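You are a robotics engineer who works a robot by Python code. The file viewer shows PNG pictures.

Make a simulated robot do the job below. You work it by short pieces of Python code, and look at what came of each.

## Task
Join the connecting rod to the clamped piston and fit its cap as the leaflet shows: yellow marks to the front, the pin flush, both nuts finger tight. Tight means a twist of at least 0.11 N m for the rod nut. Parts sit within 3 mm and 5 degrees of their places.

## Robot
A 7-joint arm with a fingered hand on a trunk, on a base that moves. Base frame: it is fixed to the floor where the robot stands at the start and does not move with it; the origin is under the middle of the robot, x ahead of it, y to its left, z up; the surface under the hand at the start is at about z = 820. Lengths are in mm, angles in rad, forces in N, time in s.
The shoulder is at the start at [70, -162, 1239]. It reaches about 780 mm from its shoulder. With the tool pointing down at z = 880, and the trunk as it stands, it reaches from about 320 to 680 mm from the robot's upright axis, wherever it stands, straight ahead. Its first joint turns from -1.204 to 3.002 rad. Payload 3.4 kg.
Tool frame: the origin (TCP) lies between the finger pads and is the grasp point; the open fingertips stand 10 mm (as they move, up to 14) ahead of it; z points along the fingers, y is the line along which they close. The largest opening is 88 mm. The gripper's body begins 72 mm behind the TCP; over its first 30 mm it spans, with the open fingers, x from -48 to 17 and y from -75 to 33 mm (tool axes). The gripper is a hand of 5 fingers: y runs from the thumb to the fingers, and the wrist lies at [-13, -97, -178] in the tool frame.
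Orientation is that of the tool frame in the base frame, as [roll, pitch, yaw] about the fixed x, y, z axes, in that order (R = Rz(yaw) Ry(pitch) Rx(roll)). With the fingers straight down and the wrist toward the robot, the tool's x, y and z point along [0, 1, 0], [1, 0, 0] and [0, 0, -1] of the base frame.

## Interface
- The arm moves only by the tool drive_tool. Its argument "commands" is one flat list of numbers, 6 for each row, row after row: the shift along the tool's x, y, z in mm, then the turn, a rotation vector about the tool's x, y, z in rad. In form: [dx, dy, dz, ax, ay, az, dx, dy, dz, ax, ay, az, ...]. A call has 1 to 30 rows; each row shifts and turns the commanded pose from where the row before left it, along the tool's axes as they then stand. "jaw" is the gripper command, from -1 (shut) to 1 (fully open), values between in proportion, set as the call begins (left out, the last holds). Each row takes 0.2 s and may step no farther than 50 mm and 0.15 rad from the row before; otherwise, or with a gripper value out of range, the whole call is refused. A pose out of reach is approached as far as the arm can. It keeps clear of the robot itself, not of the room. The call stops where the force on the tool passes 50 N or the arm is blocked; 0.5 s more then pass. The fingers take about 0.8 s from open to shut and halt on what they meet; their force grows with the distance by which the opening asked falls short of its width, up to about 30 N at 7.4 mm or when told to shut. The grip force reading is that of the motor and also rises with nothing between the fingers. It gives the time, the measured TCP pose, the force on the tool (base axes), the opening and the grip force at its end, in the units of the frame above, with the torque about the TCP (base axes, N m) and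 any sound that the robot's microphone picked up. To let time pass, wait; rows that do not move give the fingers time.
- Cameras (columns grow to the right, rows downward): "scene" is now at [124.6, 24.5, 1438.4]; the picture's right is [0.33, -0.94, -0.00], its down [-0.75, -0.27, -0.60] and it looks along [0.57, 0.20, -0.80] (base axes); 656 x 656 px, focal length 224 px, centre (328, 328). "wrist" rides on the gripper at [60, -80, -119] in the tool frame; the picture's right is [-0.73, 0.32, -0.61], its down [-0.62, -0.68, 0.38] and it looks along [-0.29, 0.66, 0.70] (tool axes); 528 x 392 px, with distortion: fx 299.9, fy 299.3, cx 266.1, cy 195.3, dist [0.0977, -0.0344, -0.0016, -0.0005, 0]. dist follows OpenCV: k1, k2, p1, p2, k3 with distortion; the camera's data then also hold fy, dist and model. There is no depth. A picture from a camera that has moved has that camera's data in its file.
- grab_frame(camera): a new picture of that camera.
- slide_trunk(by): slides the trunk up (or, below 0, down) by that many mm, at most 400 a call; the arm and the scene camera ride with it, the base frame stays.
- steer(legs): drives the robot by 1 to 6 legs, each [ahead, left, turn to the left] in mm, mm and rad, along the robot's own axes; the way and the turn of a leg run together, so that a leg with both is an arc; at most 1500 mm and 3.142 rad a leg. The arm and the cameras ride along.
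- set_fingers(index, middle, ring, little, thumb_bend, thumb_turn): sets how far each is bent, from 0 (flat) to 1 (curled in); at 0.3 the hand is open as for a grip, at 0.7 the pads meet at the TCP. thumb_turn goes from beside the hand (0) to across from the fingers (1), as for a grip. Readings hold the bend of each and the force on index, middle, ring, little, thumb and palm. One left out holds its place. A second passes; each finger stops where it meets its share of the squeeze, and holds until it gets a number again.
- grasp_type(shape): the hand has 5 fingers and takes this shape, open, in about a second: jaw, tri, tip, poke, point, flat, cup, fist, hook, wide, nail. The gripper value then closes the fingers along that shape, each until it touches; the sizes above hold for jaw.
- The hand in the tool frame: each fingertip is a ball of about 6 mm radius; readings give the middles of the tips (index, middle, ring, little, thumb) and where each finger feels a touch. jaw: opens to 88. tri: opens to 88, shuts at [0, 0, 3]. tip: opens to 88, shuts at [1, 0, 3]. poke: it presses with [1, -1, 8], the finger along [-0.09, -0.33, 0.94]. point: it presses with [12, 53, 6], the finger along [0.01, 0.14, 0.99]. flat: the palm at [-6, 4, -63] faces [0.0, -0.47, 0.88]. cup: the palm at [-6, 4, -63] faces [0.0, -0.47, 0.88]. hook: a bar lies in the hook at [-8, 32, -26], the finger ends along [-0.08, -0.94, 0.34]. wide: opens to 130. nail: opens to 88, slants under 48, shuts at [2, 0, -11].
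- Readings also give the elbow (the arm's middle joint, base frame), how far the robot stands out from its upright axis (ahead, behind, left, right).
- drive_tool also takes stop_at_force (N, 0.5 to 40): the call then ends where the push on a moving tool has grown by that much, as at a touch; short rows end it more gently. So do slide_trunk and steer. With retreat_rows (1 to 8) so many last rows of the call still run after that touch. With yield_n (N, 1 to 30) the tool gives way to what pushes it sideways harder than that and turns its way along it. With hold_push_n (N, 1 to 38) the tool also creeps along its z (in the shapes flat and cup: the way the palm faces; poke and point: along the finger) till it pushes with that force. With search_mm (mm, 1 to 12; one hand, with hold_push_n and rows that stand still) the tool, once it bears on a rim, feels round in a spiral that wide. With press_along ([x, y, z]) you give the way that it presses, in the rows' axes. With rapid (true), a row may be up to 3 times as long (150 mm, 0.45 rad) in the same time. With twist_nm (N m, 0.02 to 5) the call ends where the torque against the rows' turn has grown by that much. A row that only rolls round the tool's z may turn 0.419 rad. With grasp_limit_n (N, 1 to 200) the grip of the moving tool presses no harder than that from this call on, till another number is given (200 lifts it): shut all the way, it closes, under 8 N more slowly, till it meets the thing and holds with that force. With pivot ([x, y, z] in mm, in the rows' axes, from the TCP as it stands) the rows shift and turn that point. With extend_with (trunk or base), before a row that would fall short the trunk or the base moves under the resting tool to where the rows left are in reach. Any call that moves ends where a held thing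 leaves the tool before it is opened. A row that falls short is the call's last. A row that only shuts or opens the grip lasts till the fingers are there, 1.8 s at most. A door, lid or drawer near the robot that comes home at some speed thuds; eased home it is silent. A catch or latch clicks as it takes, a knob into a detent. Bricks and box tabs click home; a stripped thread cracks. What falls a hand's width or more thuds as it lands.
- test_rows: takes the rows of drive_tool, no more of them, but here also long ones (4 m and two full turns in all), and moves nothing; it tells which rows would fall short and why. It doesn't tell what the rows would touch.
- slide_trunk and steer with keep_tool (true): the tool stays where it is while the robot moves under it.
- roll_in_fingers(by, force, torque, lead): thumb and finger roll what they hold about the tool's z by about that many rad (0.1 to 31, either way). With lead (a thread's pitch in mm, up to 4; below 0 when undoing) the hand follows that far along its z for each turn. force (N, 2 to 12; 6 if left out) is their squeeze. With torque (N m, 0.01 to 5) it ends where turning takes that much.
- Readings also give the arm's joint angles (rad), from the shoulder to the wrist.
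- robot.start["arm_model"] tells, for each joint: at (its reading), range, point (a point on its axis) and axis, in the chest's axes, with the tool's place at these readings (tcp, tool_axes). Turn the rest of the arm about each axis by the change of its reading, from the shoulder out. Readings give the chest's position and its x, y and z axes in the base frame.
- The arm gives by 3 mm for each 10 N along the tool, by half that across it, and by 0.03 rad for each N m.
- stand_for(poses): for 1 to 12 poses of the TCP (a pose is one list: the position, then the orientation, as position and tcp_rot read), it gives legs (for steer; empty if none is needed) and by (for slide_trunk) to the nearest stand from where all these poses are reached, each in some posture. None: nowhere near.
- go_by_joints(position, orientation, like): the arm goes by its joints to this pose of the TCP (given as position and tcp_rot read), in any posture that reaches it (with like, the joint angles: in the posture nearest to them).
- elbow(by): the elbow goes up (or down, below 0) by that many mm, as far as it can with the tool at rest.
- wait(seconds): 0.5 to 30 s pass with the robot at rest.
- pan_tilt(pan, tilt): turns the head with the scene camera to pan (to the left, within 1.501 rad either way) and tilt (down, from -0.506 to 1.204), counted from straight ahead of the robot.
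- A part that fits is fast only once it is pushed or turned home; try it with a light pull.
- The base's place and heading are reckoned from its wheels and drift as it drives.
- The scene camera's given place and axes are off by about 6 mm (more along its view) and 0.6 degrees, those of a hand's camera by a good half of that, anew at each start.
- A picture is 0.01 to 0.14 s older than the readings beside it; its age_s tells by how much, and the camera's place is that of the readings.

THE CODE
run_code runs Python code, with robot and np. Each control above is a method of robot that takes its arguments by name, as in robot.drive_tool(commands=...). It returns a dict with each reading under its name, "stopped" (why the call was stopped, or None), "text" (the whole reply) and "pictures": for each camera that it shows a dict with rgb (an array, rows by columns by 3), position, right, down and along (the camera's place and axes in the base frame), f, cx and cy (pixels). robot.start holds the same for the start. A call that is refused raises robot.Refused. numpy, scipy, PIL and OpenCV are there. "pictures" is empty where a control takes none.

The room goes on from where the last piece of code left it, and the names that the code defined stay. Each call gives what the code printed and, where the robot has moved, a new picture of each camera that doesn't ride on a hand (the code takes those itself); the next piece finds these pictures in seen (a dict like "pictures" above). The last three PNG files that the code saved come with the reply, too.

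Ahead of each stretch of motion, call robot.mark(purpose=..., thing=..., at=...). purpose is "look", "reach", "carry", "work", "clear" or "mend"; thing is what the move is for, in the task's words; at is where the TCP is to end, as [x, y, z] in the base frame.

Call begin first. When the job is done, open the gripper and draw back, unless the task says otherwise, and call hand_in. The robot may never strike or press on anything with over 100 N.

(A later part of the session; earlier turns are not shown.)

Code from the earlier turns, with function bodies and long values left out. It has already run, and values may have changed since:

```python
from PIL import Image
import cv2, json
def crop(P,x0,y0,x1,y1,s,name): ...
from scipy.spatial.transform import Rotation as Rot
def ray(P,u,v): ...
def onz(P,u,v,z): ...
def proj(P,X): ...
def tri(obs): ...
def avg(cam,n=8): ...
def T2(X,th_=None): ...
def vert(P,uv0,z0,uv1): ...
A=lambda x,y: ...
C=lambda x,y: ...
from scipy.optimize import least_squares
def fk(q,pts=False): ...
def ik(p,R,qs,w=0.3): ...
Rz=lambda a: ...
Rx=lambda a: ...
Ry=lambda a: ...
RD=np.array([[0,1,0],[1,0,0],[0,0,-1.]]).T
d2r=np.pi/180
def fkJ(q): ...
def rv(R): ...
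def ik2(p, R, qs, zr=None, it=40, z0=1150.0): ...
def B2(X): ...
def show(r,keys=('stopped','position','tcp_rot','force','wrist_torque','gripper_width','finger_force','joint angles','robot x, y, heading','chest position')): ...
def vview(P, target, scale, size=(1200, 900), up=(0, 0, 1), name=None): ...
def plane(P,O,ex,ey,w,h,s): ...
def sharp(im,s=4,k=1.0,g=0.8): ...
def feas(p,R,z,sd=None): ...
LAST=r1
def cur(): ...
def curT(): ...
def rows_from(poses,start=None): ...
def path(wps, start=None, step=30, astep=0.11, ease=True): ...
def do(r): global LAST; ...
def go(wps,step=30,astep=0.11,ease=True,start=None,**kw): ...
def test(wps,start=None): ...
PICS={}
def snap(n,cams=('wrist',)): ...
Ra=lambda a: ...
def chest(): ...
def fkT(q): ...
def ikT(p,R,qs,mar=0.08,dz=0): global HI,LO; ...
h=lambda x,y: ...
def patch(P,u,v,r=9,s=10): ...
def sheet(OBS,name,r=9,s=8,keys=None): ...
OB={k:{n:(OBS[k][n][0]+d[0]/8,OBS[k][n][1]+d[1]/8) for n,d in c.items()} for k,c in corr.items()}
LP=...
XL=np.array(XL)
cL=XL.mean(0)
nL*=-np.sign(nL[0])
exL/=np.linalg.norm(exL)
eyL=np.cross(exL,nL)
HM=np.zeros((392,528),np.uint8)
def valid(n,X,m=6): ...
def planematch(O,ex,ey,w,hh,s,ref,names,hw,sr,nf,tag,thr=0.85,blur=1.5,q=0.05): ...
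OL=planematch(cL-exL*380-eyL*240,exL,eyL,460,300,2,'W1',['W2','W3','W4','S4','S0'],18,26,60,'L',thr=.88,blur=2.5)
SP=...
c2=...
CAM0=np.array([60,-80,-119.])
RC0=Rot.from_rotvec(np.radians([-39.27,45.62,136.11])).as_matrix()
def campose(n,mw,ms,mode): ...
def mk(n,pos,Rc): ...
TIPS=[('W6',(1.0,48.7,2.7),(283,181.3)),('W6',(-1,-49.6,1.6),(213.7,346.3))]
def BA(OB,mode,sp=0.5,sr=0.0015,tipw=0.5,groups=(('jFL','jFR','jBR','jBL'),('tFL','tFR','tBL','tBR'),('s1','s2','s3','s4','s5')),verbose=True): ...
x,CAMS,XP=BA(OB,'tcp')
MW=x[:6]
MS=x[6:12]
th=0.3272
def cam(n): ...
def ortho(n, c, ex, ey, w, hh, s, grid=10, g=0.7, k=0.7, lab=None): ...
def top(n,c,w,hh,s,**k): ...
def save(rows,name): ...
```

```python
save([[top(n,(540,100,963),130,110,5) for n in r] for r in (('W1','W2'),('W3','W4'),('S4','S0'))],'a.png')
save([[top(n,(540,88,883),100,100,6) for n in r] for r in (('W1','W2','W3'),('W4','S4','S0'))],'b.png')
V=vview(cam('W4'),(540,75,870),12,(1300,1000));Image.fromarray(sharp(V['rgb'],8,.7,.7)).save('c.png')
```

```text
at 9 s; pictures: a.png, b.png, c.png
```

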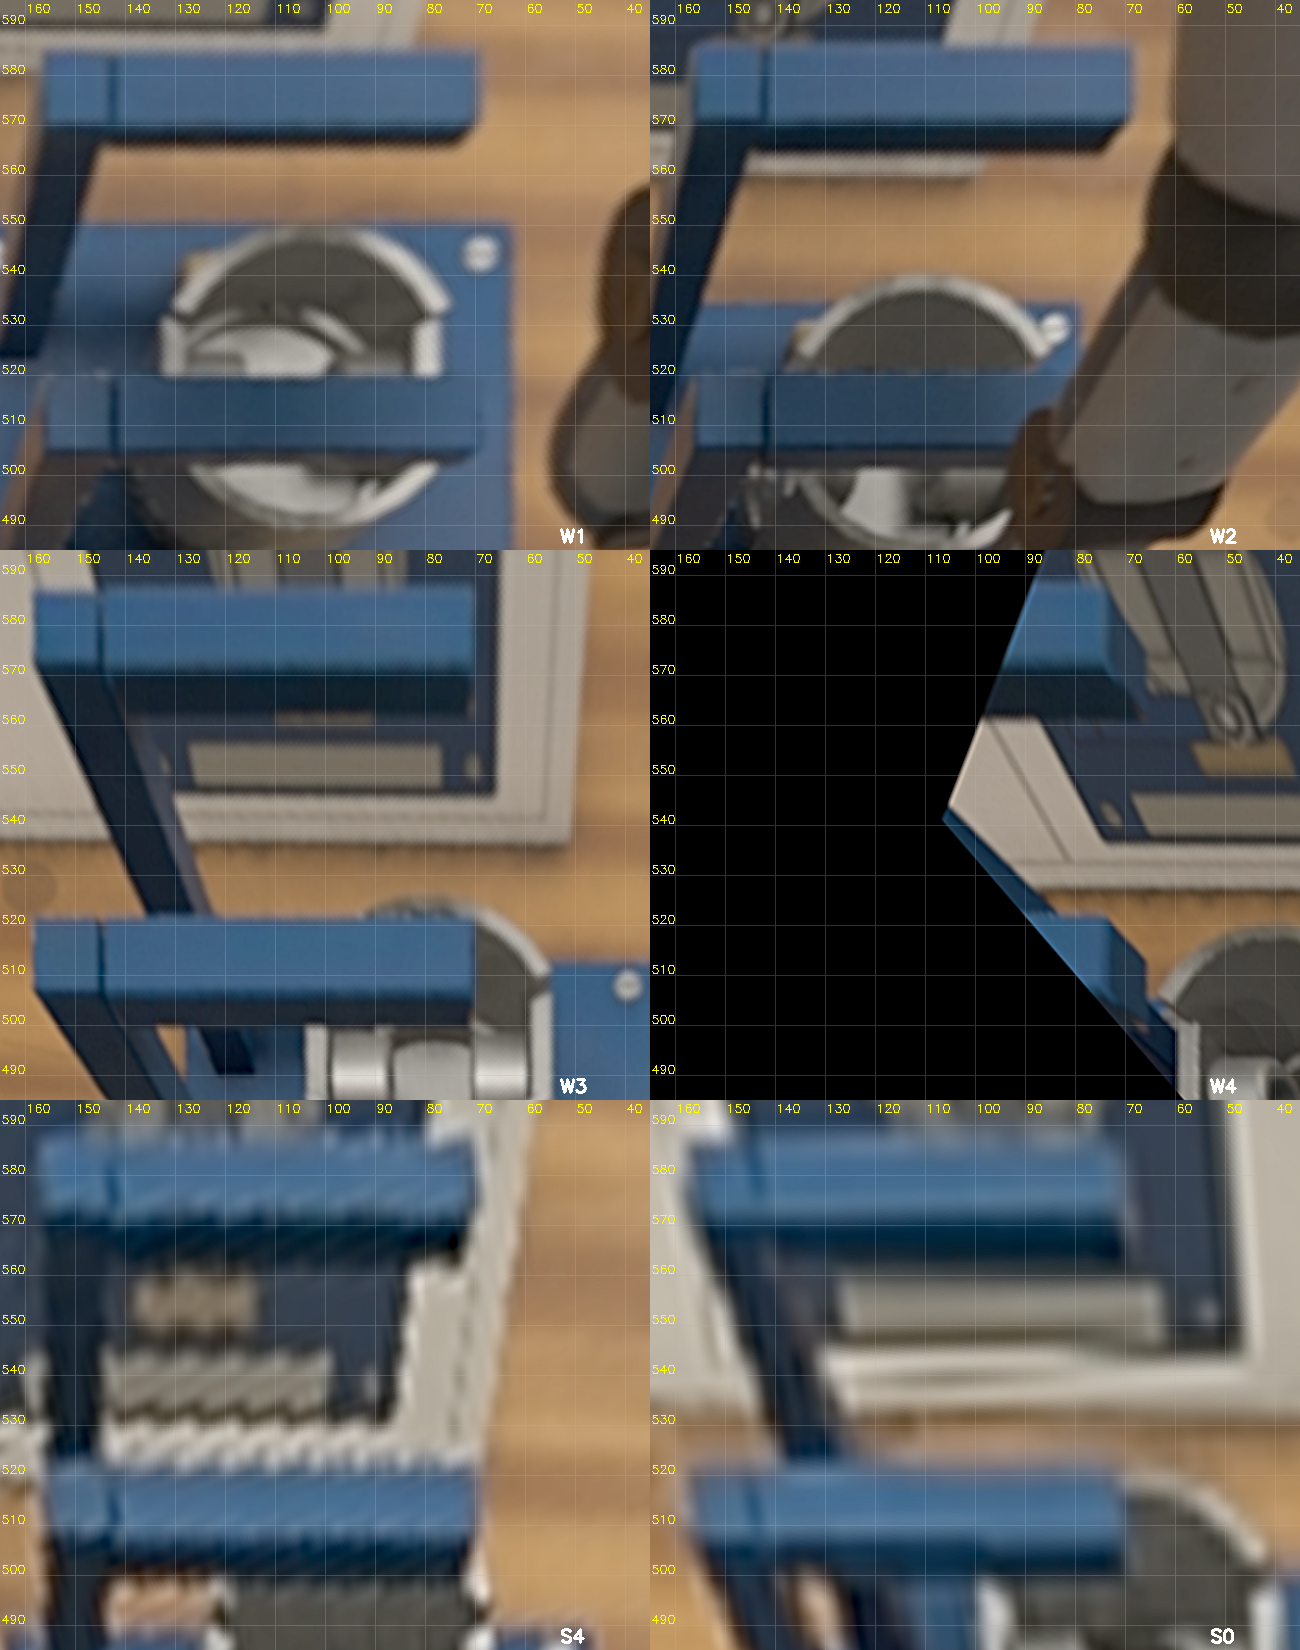

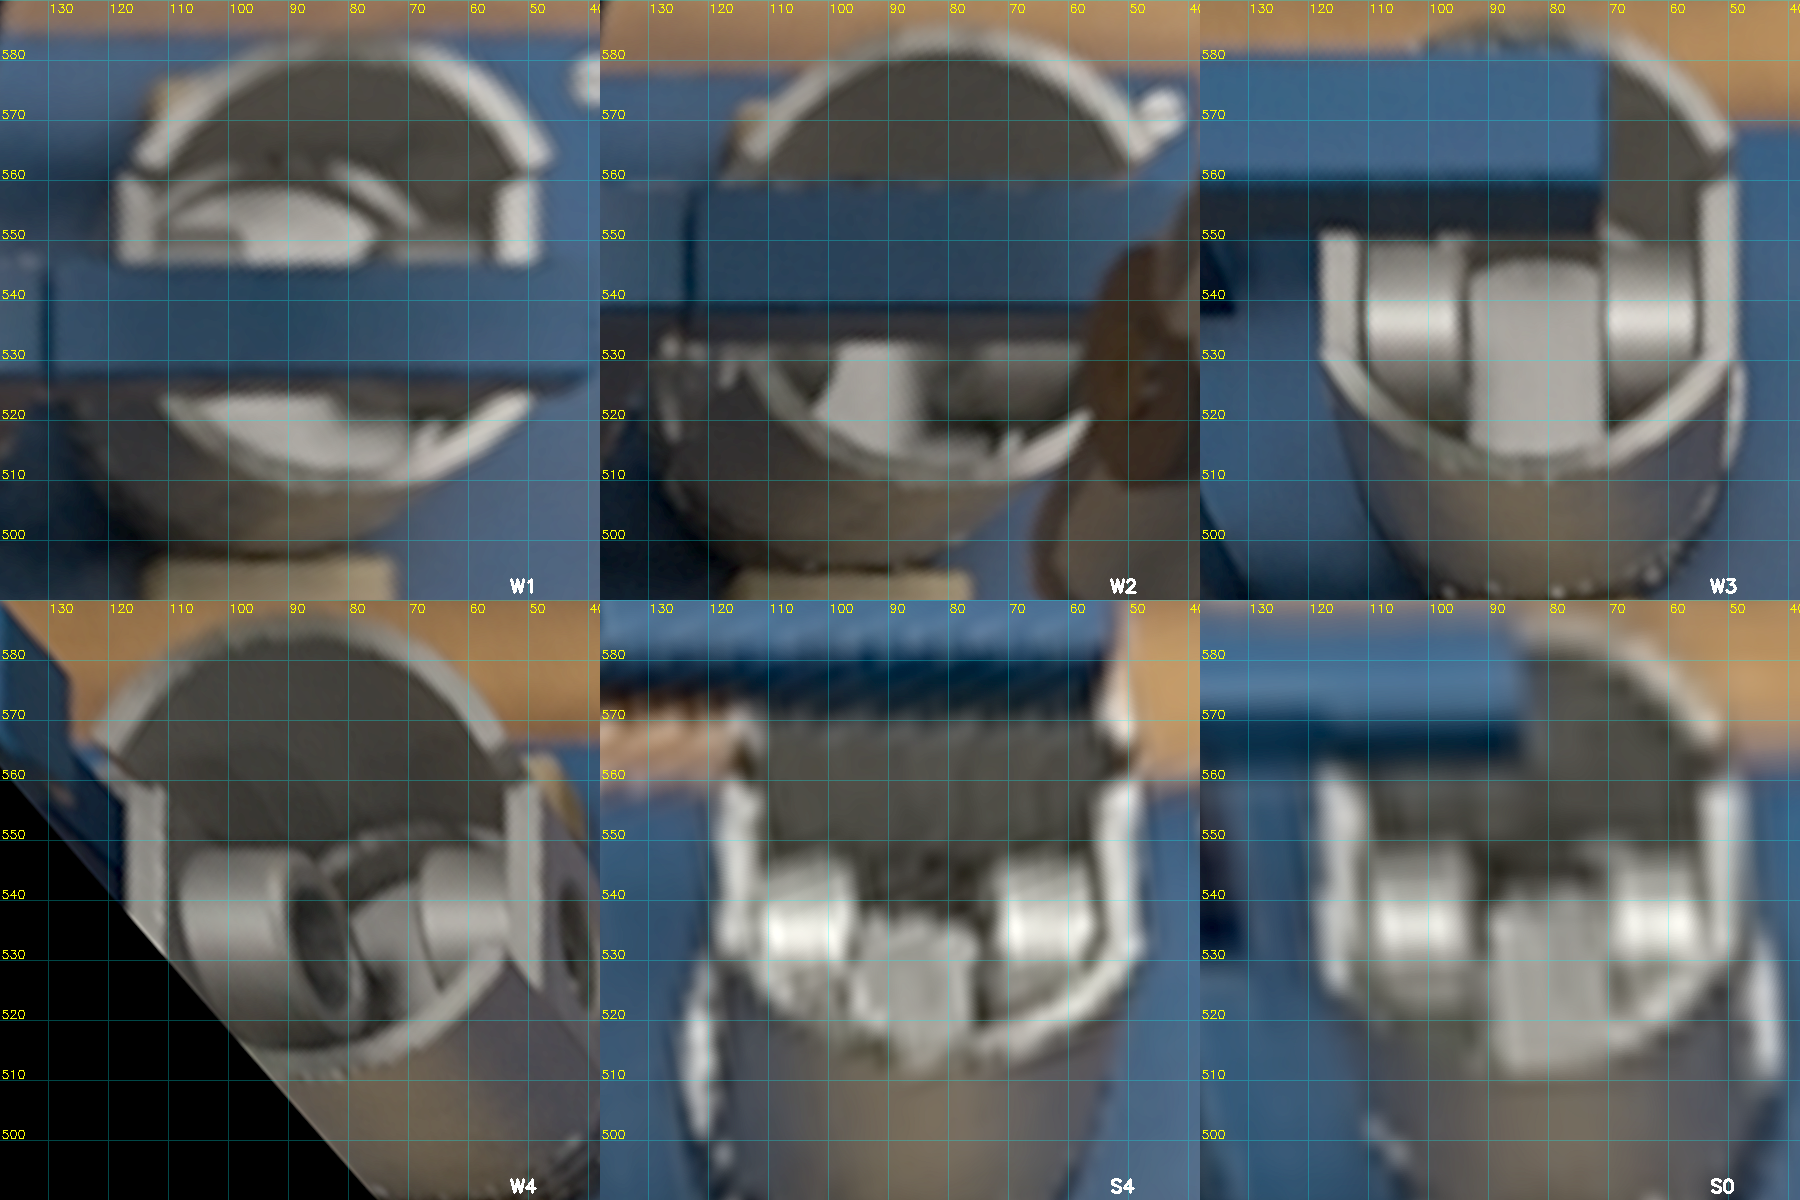

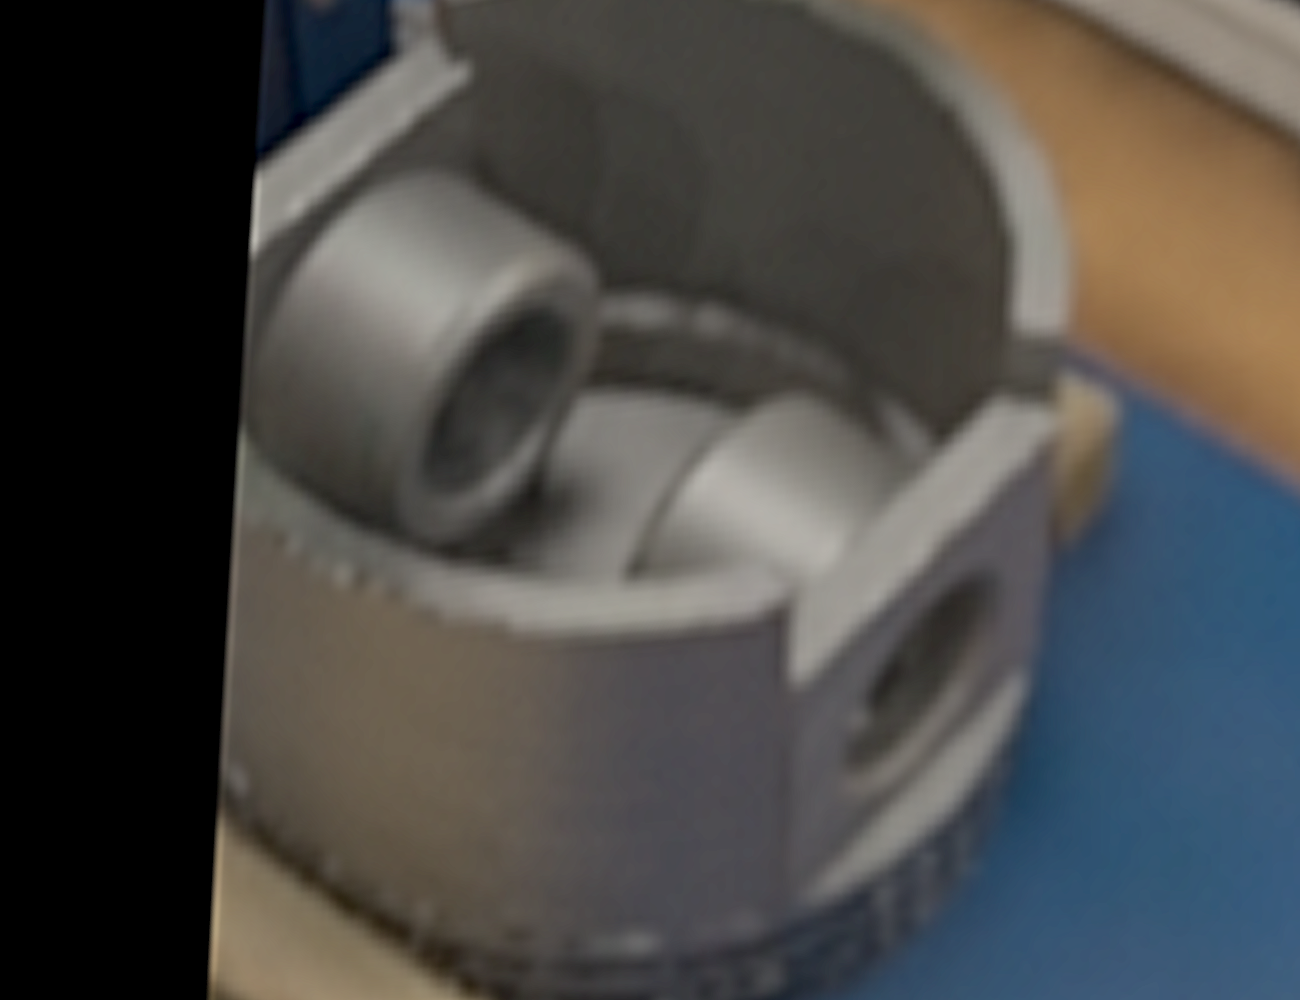

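```python
side=lambda n,c,w,hh,s,**k:ortho(n,c,(1,0,0),(0,0,-1),w,hh,s,**k)
front=lambda n,c,w,hh,s,**k:ortho(n,c,(0,-1,0),(0,0,-1),w,hh,s,**k)
save([[side('W4',(544,48.3,866),50,50,12,grid=5),side('W4',(544,95,866),50,50,12,grid=5)]],'a.png')
save([[top(n,(690,-160,843),160,50,5) for n in r] for r in (('W0','W5'),('W4','W3'),('S4','S0'),('S1','W2'))],'b.png')
V=vview(cam('W5'),(690,-160,840),9,(1500,800));Image.fromarray(sharp(V['rgb'],8,.7,.6)).save('c.png')
```

```text
at 9 s; pictures: a.png, b.png, c.png
```

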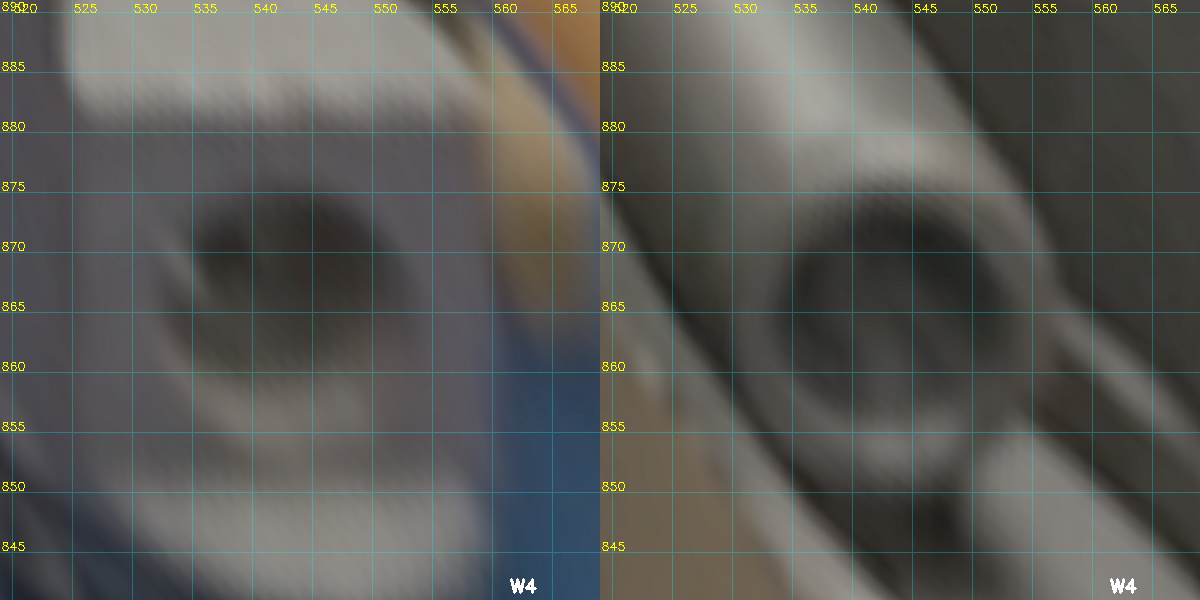

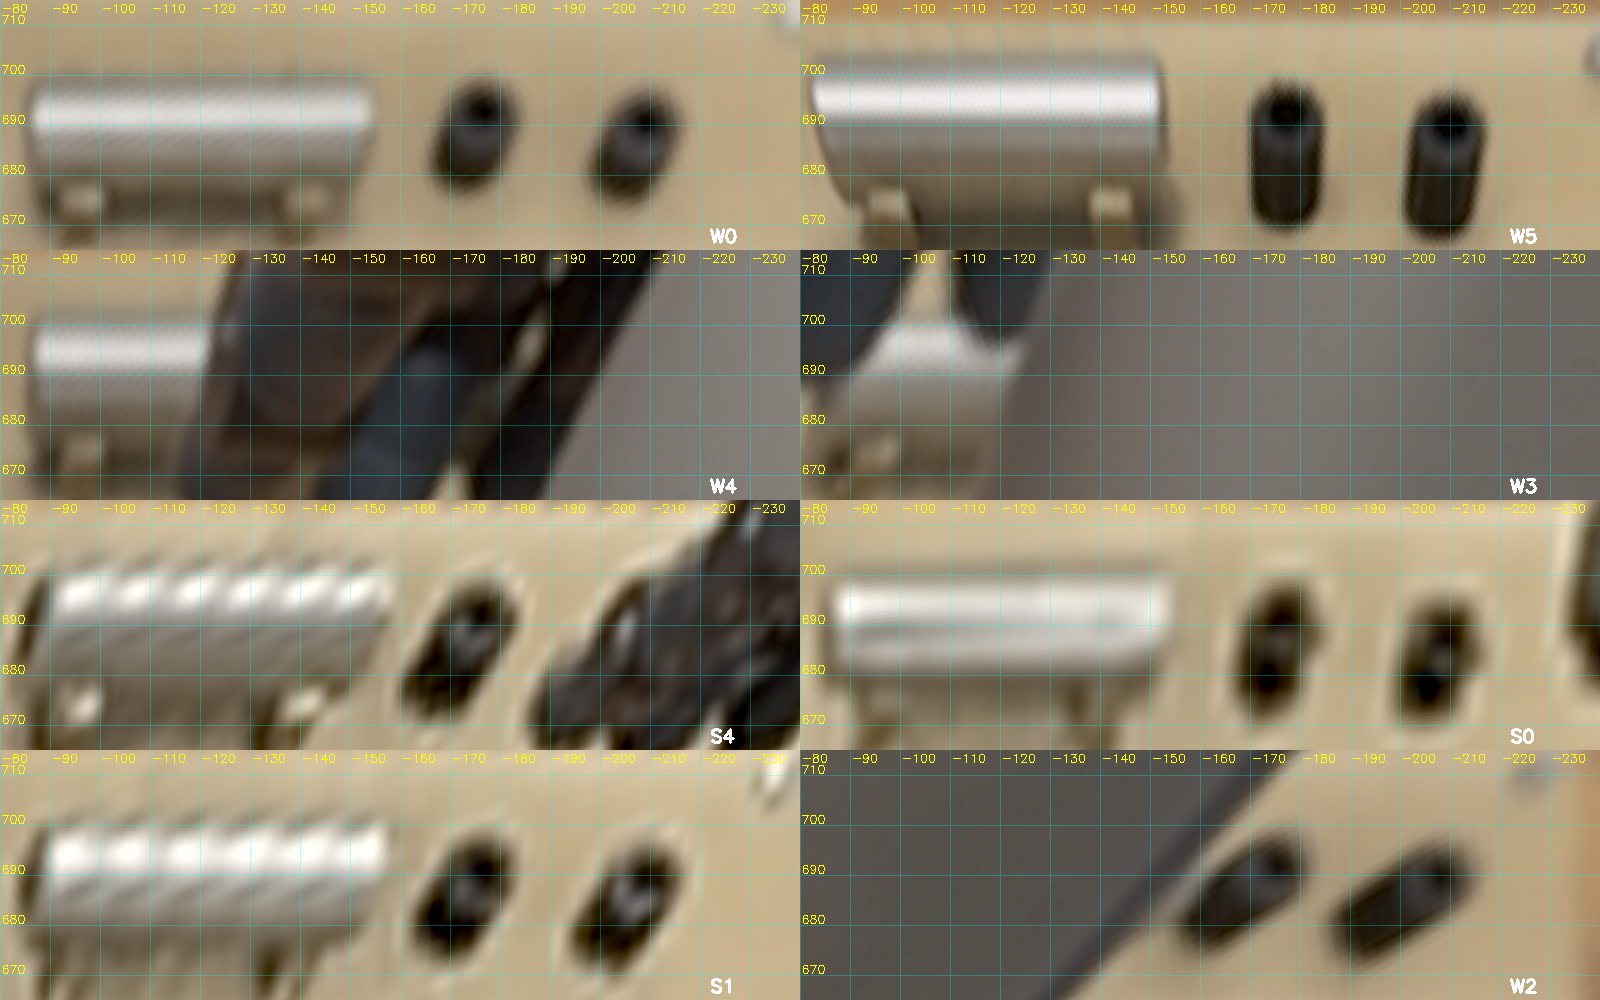

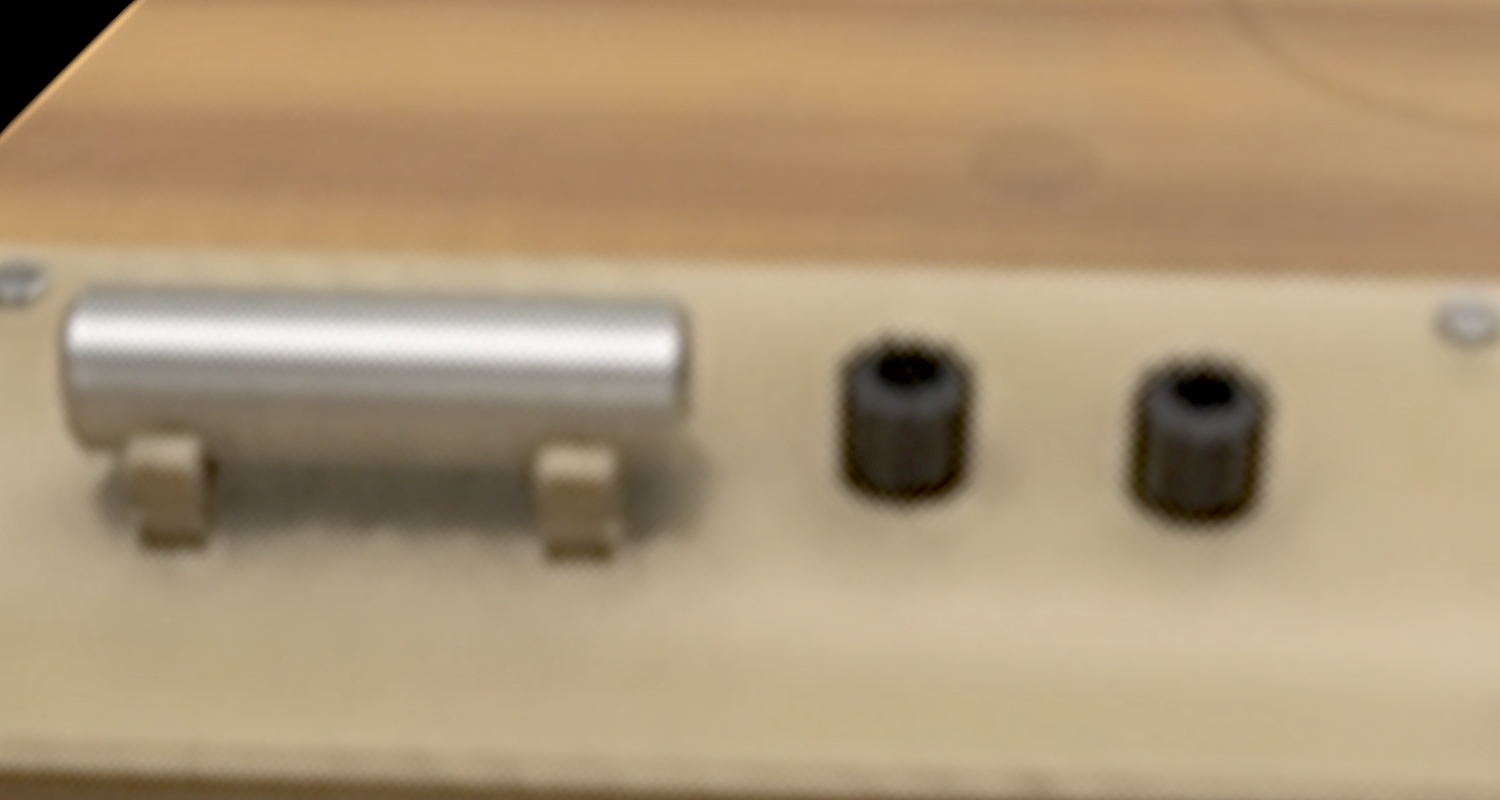

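```python
robot.mark(purpose='reach',thing='connecting rod',at=B2([547.7,-300,829]).tolist())
r=do(robot.set_fingers(middle=0.12,ring=0.12,little=0.12));print(r['fingertips'],r['bend'],r['shape'])
ft=np.array(r['fingertips']);ln=ft[0]-ft[4];ln/=np.linalg.norm(ln);print(ln,(ft[0]+ft[4])/2)
Rg=Rz(-9.9*d2r-np.arctan2(ln[0],ln[1]))@RD
test([((547.7,-300,870),Rg),((547.7,-300,829),Rg),((553,-268,908),Rg),((567,-186,945),Rz(-10*d2r)@Ra(-45)),((543.5,-20,1025),Ra(-45)),((543.5,83,1025),Ra(-45)),((543.5,83,980),Ra(-45))])
```

```text
stop: None | pos [ 505.48 -229.43  934.7 ] rot(deg vs down) [-0.   -0.03 -0.23] | F [0.04 1.04 0.3 ] T [ 0.01 -0.    0.01] | w 84.8 gf 0.0 [0.0, 0.1, 0.0, 0.0, 0.0, 0.1] | q [2.11, 1.457, -2.239, 1.977, -1.957, 0.88, -2.475] chest z 1136.6 t 10.2
    mean force : [-0.02, 0.16, -0.09]
[[1.4, 49.2, 1.9], [-7.8, 21.8, -8.5], [-23.0, 17.9, -11.7], [-32.9, 13.1, -23.5], [-1.0, -49.6, 1.6]] [0.3, 0.65, 0.67, 0.72, 0.3, 0.97] fingers
[0.02 1.   0.  ] [ 0.2  -0.2   1.75]
every row is in reach
fingertips at the last pose, as now bent (base frame): [[535.0, 268.0, 979.0], [508.0, 261.0, 993.0], [508.0, 252.0, 1005.0], [502.0, 251.0, 1021.0], [440.0, 236.0, 980.0]]
at 10 s; pictures: scene
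```

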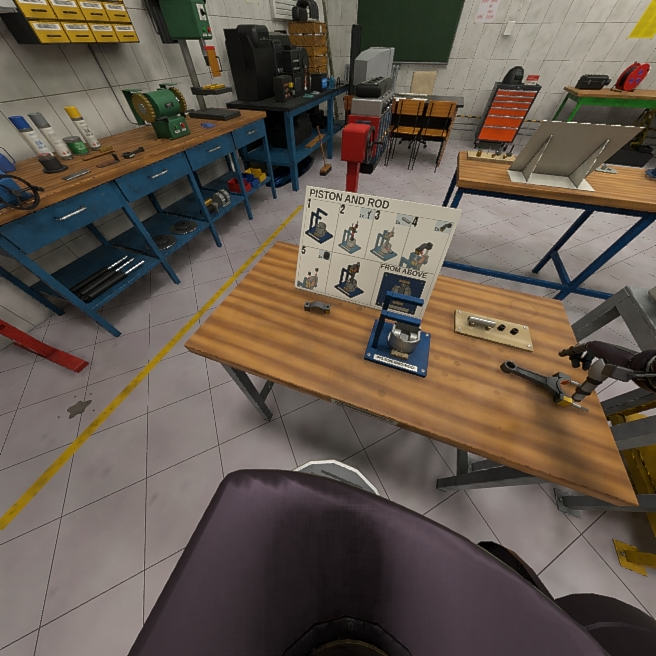

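```python
r=go([((547.7,-300,868),Rg)],step=30,grasp_limit_n=12);print(r['fingertips'],r['bend'],r['shape'])
snap('7',('wrist','scene'))
def tips():
    p,R=curT();return p+np.array(LAST['fingertips'])@R.T
print(tips())
crop(PICS['W7'],0,0,528,392,2,'a.png')
save([[top('W7',(550,-260,837),210,120,5)],[top('S7',(550,-260,837),210,120,5)]],'b.png')
```

```text
stop: None | pos [ 546.55 -300.71  868.7 ] rot(deg vs down) [ -0.01  -0.15 -11.06] | F [-0.35 -0.41  0.4 ] T [ 0.01 -0.01  0.03] | w 84.6 gf 0.0 [0.0, 0.1, 0.0, 0.1, 0.1, 0.1] | q [1.791, 1.332, -2.154, 1.618, -1.991, 0.654, -2.395] chest z 1136.1 t 11.7
    joints allow a turn about the tool's z of : [1.745, -0.175]
[[0.9, 49.8, 2.8], [-10.1, 50.2, -2.9], [-22.9, 43.5, -7.1], [-36.3, 32.9, -19.1], [-1.0, -49.6, 1.6]] [0.3, 0.31, 0.37, 0.5, 0.33, 0.97] fingers
[[ 595.61 -309.38  866.03]
 [ 593.87 -320.25  871.73]
 [ 584.83 -331.53  875.91]
 [ 571.83 -342.64  887.89]
 [ 497.68 -292.18  866.97]]
at 12 s; pictures: scene, a.png, b.png
```

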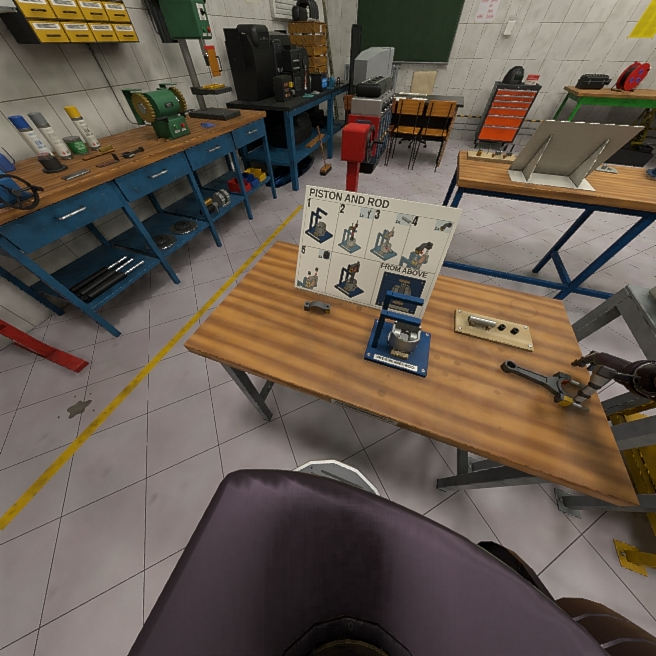

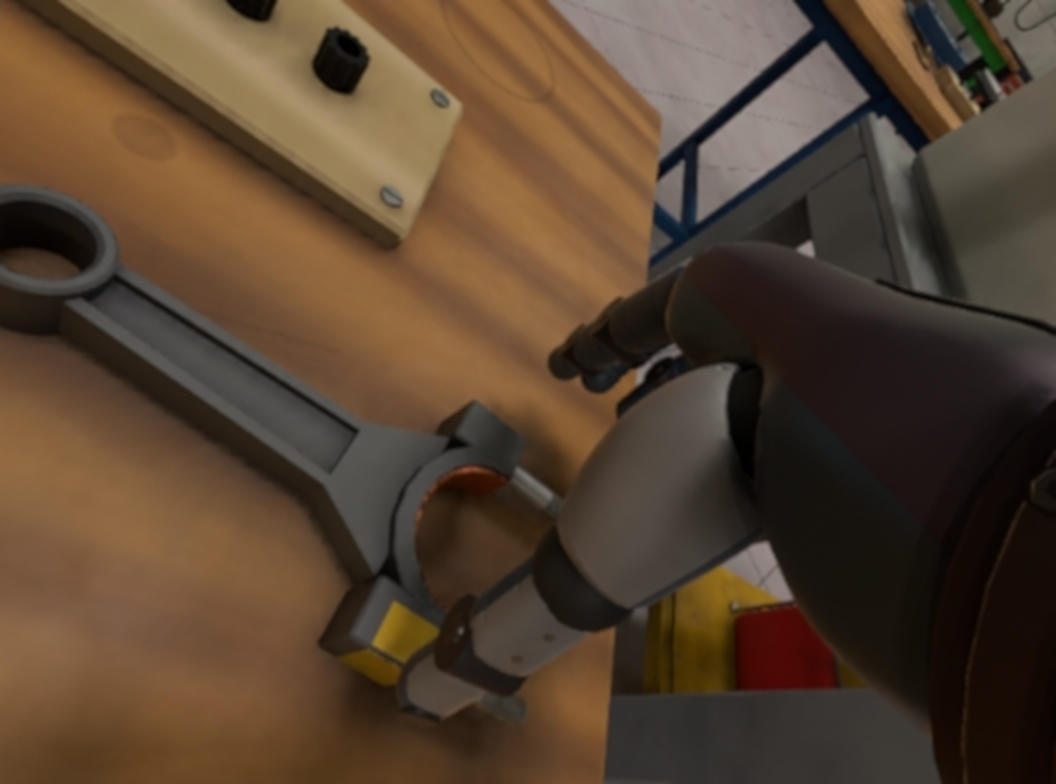

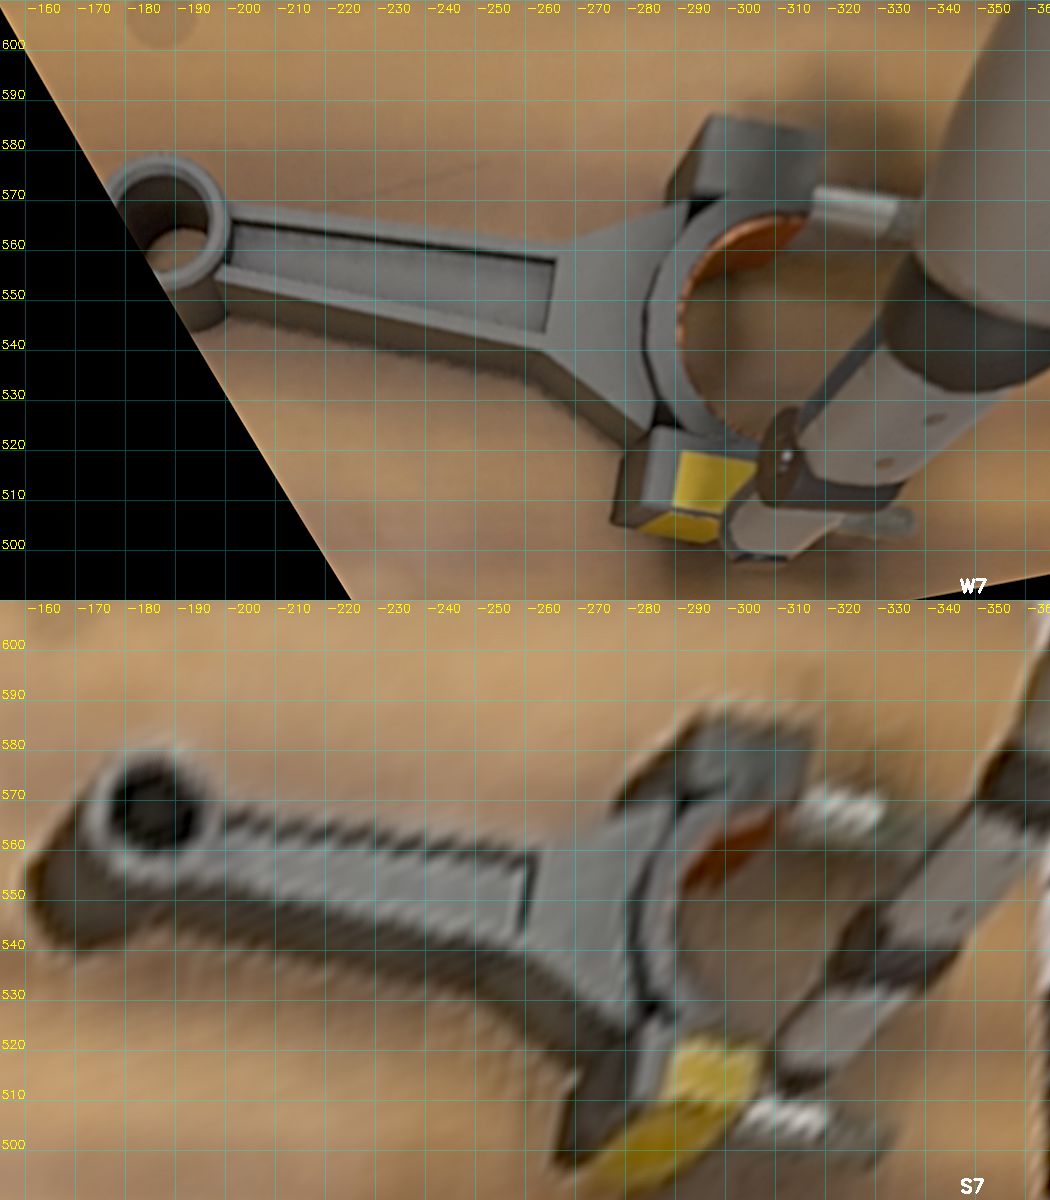

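```python
r=go([((546.4,-301,845),Rg)],step=15)
r=go([((546.4,-301,828.8),Rg)],step=6,stop_at_force=4);print(r['fingertips'],r['bend']);print(tips())
if r['stopped'] is None:
    r=do(robot.set_fingers(index=0.7,thumb_bend=0.7));print(r['fingertips'],r['bend']);print(r['text']);print(tips())
snap('8',('wrist','scene'));crop(PICS['W8'],0,0,528,392,2,'a.png');crop(PICS['S8'],480,320,656,450,6,'b.png')
```

```text
stop: None | pos [ 547.11 -301.54  844.  ] rot(deg vs down) [  0.1   -0.1  -11.75] | F [-0.13 -0.06  0.9 ] T [0.01 0.03 0.01] | w 84.7 gf 0.0 [0.0, 0.0, 0.0, 0.0, 0.0, 0.1] | q [1.719, 1.304, -2.162, 1.59, -2.053, 0.59, -2.318] chest z 1136.1 t 12.8
    joints allow a turn about the tool's z of : [1.92, -0.175]
stop: None | pos [ 545.6  -300.39  829.8 ] rot(deg vs down) [  0.     0.03 -11.29] | F [-0.48 -0.79  1.7 ] T [0.03 0.03 0.02] | w 86.0 gf 0.8 [0.3, 0.0, 0.0, 0.1, 1.5, 0.0] | q [1.679, 1.292, -2.168, 1.571, -2.072, 0.548, -2.3] chest z 1136.1 t 14.1
    touch : [None, None, None, None, [0.6, -41.9, -12.2]]
    joints allow a turn about the tool's z of : [1.92, 0.0]
[[0.2, 49.2, 1.8], [-9.8, 65.0, -2.1], [-24.8, 62.4, -6.3], [-37.5, 47.3, -19.3], [0.2, -52.2, 0.5]] [0.3, 0.2, 0.21, 0.34, 0.23, 0.97]
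[[ 593.89 -309.82  827.97]
 [ 607.43 -322.72  831.86]
 [ 601.95 -336.92  836.06]
 [ 584.66 -346.42  849.07]
 [ 494.45 -289.98  829.33]]
stop: None | pos [ 543.93 -299.08  831.5 ] rot(deg vs down) [  0.01   0.09 -11.29] | F [-2.88  0.24  3.6 ] T [0.04 0.07 0.  ] | w 83.9 gf 6.0 [4.4, 0.0, 0.0, 0.0, 7.8, 0.0] | q [1.681, 1.293, -2.168, 1.573, -2.066, 0.552, -2.304] chest z 1136.2 t 15.4
    mean force : [-0.48, -0.47, 2.36]
    touch : [[5.9, 38.8, -10.7], None, None, None, [0.9, -40.7, -11.7]]
[[5.8, 49.8, 1.5], [-10.2, 74.7, -3.9], [-25.9, 70.3, -9.9], [-40.1, 55.1, -22.4], [-0.4, -48.2, 2.5]] [0.29, 0.12, 0.12, 0.19, 0.33, 0.98]
clock: 15.4
position: [611.2, -108.4, 831.5]
tcp_rot: [-3.14, 0.0, 1.701]
force: [-2.8, -0.7, 3.6]
mean force: [-0.48, -0.47, 2.36]
wrist_torque: [0.01, 0.08, 0.0]
gripper_width: 83.9
finger_force: 6.0
shape: fingers
bend: [0.29, 0.12, 0.12, 0.19, 0.33, 0.98]
finger forces: [4.4, 0.0, 0.0, 0.0, 7.8, 0.0]
fingertips: [[5.8, 49.8, 1.5], [-10.2, 74.7, -3.9], [-25.9, 70.3, -9.9], [-40.1, 55.1, -22.4], [-0.4, -48.2, 2.5]]
touch: [[5.9, 38.8, -10.7], -, -, -, [0.9, -40.7, -11.7]]
joint angles: [1.681, 1.293, -2.168, 1.573, -2.066, 0.552, -2.304]
elbow: [310.4, -237.0, 1130.5]
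trunk travel left (down, up): [-625.0, 315.0]
robot x, y, heading: [-3.4, 136.8, 0.329]
stands out: [586.0, 261.0, 261.0, 517.0]
chest position: [-3.7, 132.4, 1136.2]
chest axes: [[0.9474, 0.32, 0.0004], [-0.32, 0.9474, 0.002], [0.0003, -0.002, 1.0]]
head pan, tilt: [0.34, 0.922]
[[ 593.9  -303.14  829.92]
 [ 615.2  -323.71  835.28]
 [ 607.82 -338.25  841.29]
 [ 590.16 -349.2   853.81]
 [ 496.58 -290.04  829.08]]
at 15 s; pictures: scene, a.png, b.png
```

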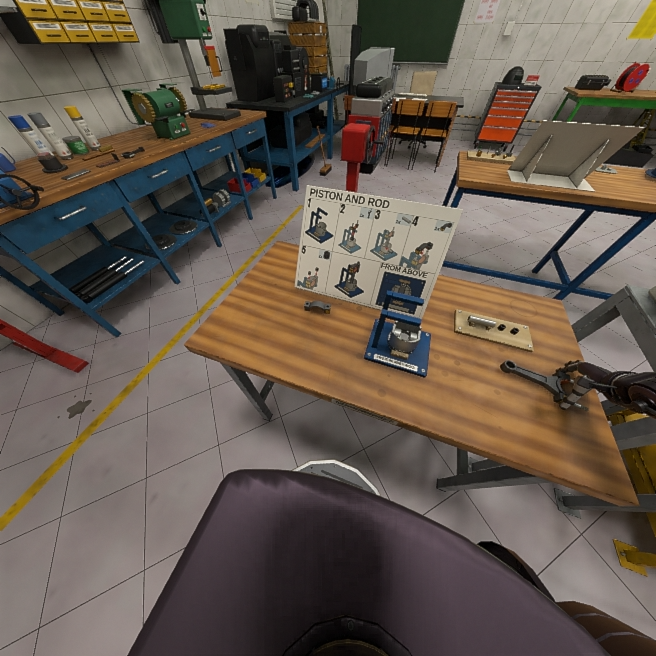

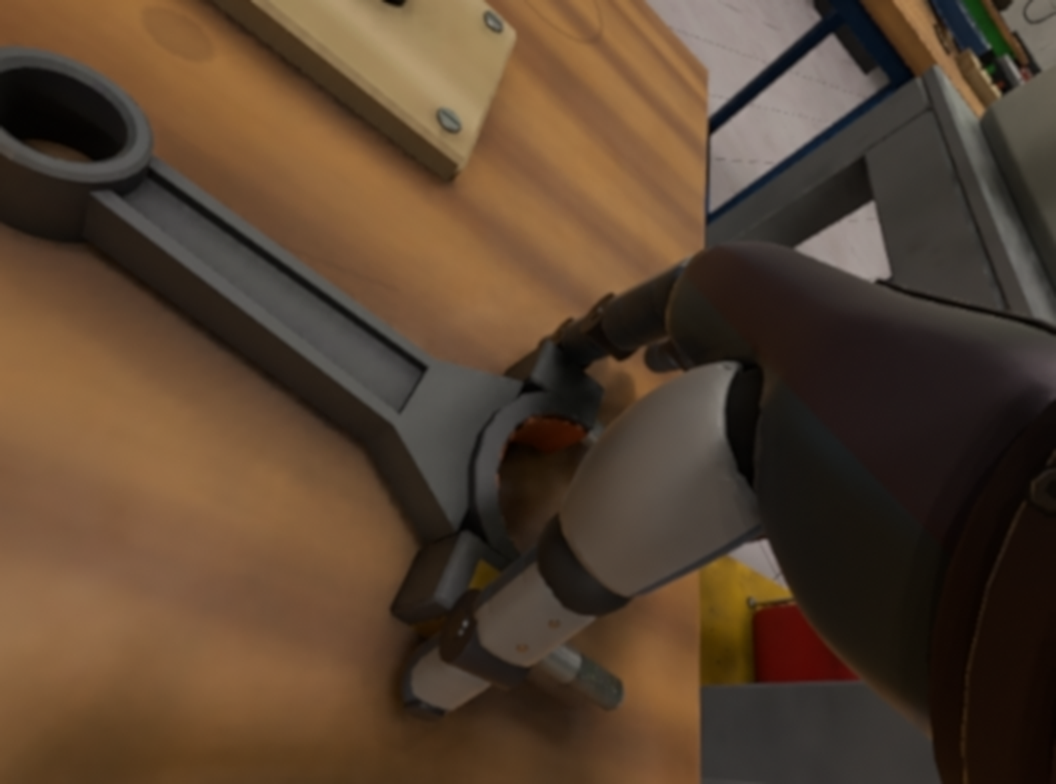

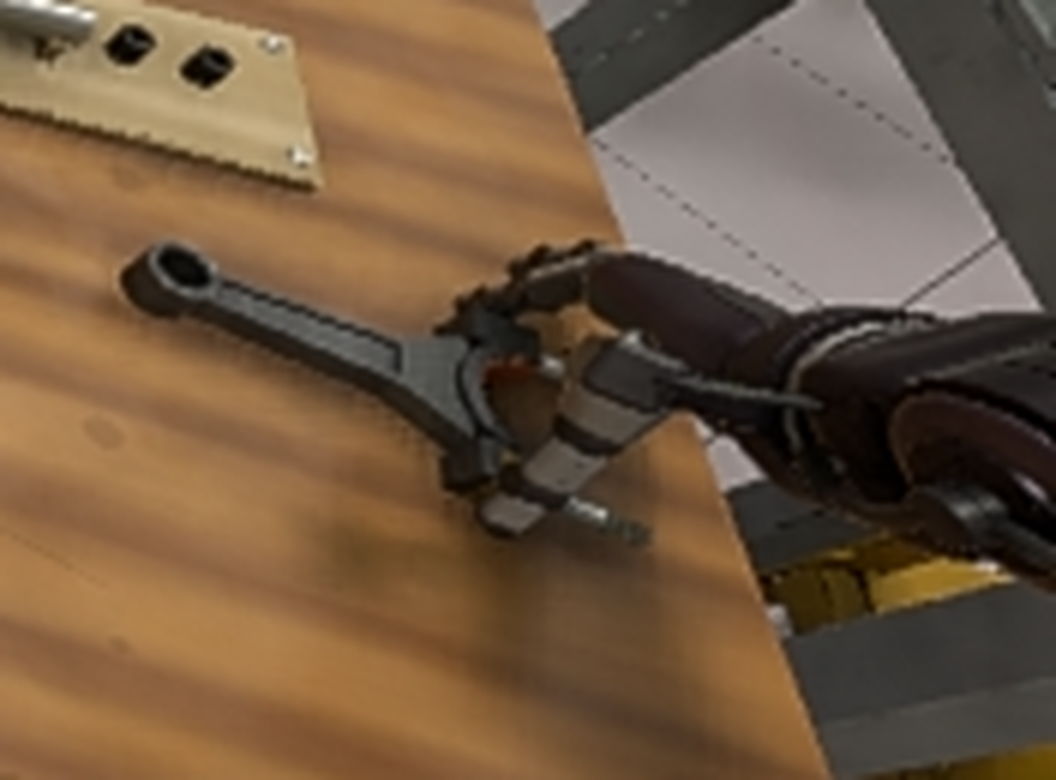

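```python
OB['tFR'].update(W7=h(391.5,197),W8=h(448.5,120));OB['tBR'].update(W7=h(440,99),W8=h(493,21));OB['s4'].update(W7=h(145,137),W8=h(180,33))
sheet({k:OB[k] for k in('tFR','tBR','s4')},'a.png',r=24,s=3)
for n in ('W7','W8'):
    P=PICS[n];p,R=P['tcp'];print(n,R.T@(P['position']-p))
for mode in ('given','tcp'):
    x,CAMS,XP=BA(OB,mode)
    for k in ('jFL','jFR','jBR','jBL','tFL','tBL','tFR','tBR','s1','s3'):print(k,T2(XP[k]),end=' ')
    print('\n')
MW=x[:6];MS=x[6:12]
save([[top('W7',(550,-260,837),210,120,5)],[top('W8',(550,-260,837),210,120,5)]],'b.png')
```

```text
W7 [  60.88  -79.16 -119.61]
W8 [  58.69  -78.73 -119.17]
given cost 34.93647637102188 ({'S0': np.float64(0.15), 'S1': np.float64(0.1), 'S2': np.float64(0.12), 'S4': np.float64(0.07), 'S5': np.float64(0.09), 'W0': np.float64(0.16), 'W1': np.float64(0.11), 'W2': np.float64(0.07), 'W3': np.float64(0.08), 'W4': np.float64(0.1), 'W5': np.float64(0.11), 'W7': np.float64(0.14), 'W8': np.float64(0.16)}, [array([-2.04,  1.36]), array([ 1.87, -0.37])])
wrist mount (tool axes) [-2.14 -2.11  0.58] [-0.21  0.27  0.  ] sd [0.85 0.96 1.9 ] scene [-3.32  0.04 -8.55] [ 0.29 -0.18 -0.32] base0 [2.26 1.77 0.01]
S0 [-0.22 -0.13 -0.04] [-0.04  0.07 -0.03] | S1 [ 0.05 -0.03  0.02] [-0.01 -0.02  0.  ] | S2 [ 0.12  0.04 -0.08] [0.03 0.   0.03] | S4 [-0.09  0.13  0.14] [ 0.02 -0.03 -0.  ] | S5 [ 0.05  0.05 -0.01] [ 0.02 -0.01  0.01] | W0 [0.23 0.14 0.1 ] [ 0.05 -0.08  0.02] | W1 [0.32 0.13 0.12] [ 0.01 -0.07 -0.05] | W2 [-0.08  0.05 -0.41] [0.02 0.06 0.01] | W3 [-0.21 -0.26 -0.46] [-0.05  0.13 -0.01] | W4 [-0.23 -0.44  0.32] [-0.04 -0.02 -0.03] | W5 [-0.15 -0.31  0.08] [-0.04 -0.03 -0.01] | W7 [0.62 0.06 0.05] [ 0.01 -0.03  0.01] | W8 [-0.33  0.6   0.11] [0.03 0.03 0.05] | 
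jFL [480.57 157.68 833.33] jFR [480.38  19.14 833.29] jBR [598.6   19.03 833.27] jBL [599.07 157.71 833.3 ] tFL [656.48 -67.87 829.76] tBL [724.55 -68.01 829.71] tFR [ 656.35 -246.46  829.59] tBR [ 724.53 -246.34  829.71] s1 [544.4  -15.27 817.38] s3 [ 492.23 -158.96  817.41] 

tcp cost 28.13894150883293 ({'S0': np.float64(0.13), 'S1': np.float64(0.09), 'S2': np.float64(0.11), 'S4': np.float64(0.07), 'S5': np.float64(0.08), 'W0': np.float64(0.16), 'W1': np.float64(0.1), 'W2': np.float64(0.07), 'W3': np.float64(0.08), 'W4': np.float64(0.08), 'W5': np.float64(0.1), 'W7': np.float64(0.11), 'W8': np.float64(0.12)}, [array([-1.83,  1.15]), array([ 1.47, -0.1 ])])
wrist mount (tool axes) [-2.24 -1.79  0.99] [-0.25  0.27 -0.15] sd [0.81 0.94 1.86] scene [-4.03  1.89 -7.58] [ 0.26 -0.17 -0.41] base0 [1.22 0.67 0.  ]
S0 [-0.1   0.04  0.05] [0.02 0.01 0.01] | S1 [ 0.02 -0.06  0.01] [-0.02 -0.01 -0.  ] | S2 [ 0.1  -0.02 -0.09] [0.01 0.01 0.02] | S4 [-0.08  0.09  0.09] [-0.01 -0.02 -0.01] | S5 [ 0.04 -0.02 -0.03] [ 0.    0.   -0.01] | W0 [ 0.11 -0.03 -0.06] [ 0.01 -0.02  0.  ] | W1 [-0.13  0.2   0.14] [-0.01 -0.01  0.05] | W2 [ 0.17 -0.1  -0.42] [-0.02  0.   -0.04] | W3 [ 0.02 -0.06  0.32] [ 0.04 -0.01 -0.03] | W4 [ 0.02 -0.31  0.03] [-0.05 -0.01 -0.03] | W5 [-0.46 -0.09 -0.11] [-0.02  0.03  0.01] | W7 [0.44 0.48 0.17] [ 0.05 -0.03  0.03] | W8 [-0.15 -0.09 -0.11] [-0.02  0.03  0.  ] | 
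jFL [478.82 157.47 832.02] jFR [478.78  19.15 832.01] jBR [596.92  19.15 831.98] jBL [597.1  157.68 832.01] tFL [654.95 -67.69 828.53] tBL [722.91 -67.73 828.49] tFR [ 655.18 -246.26  828.4 ] tBR [ 723.21 -245.99  828.48] s1 [542.9  -15.23 815.92] s3 [ 491.02 -159.14  815.94]
at 15 s; pictures: a.png, b.png
```

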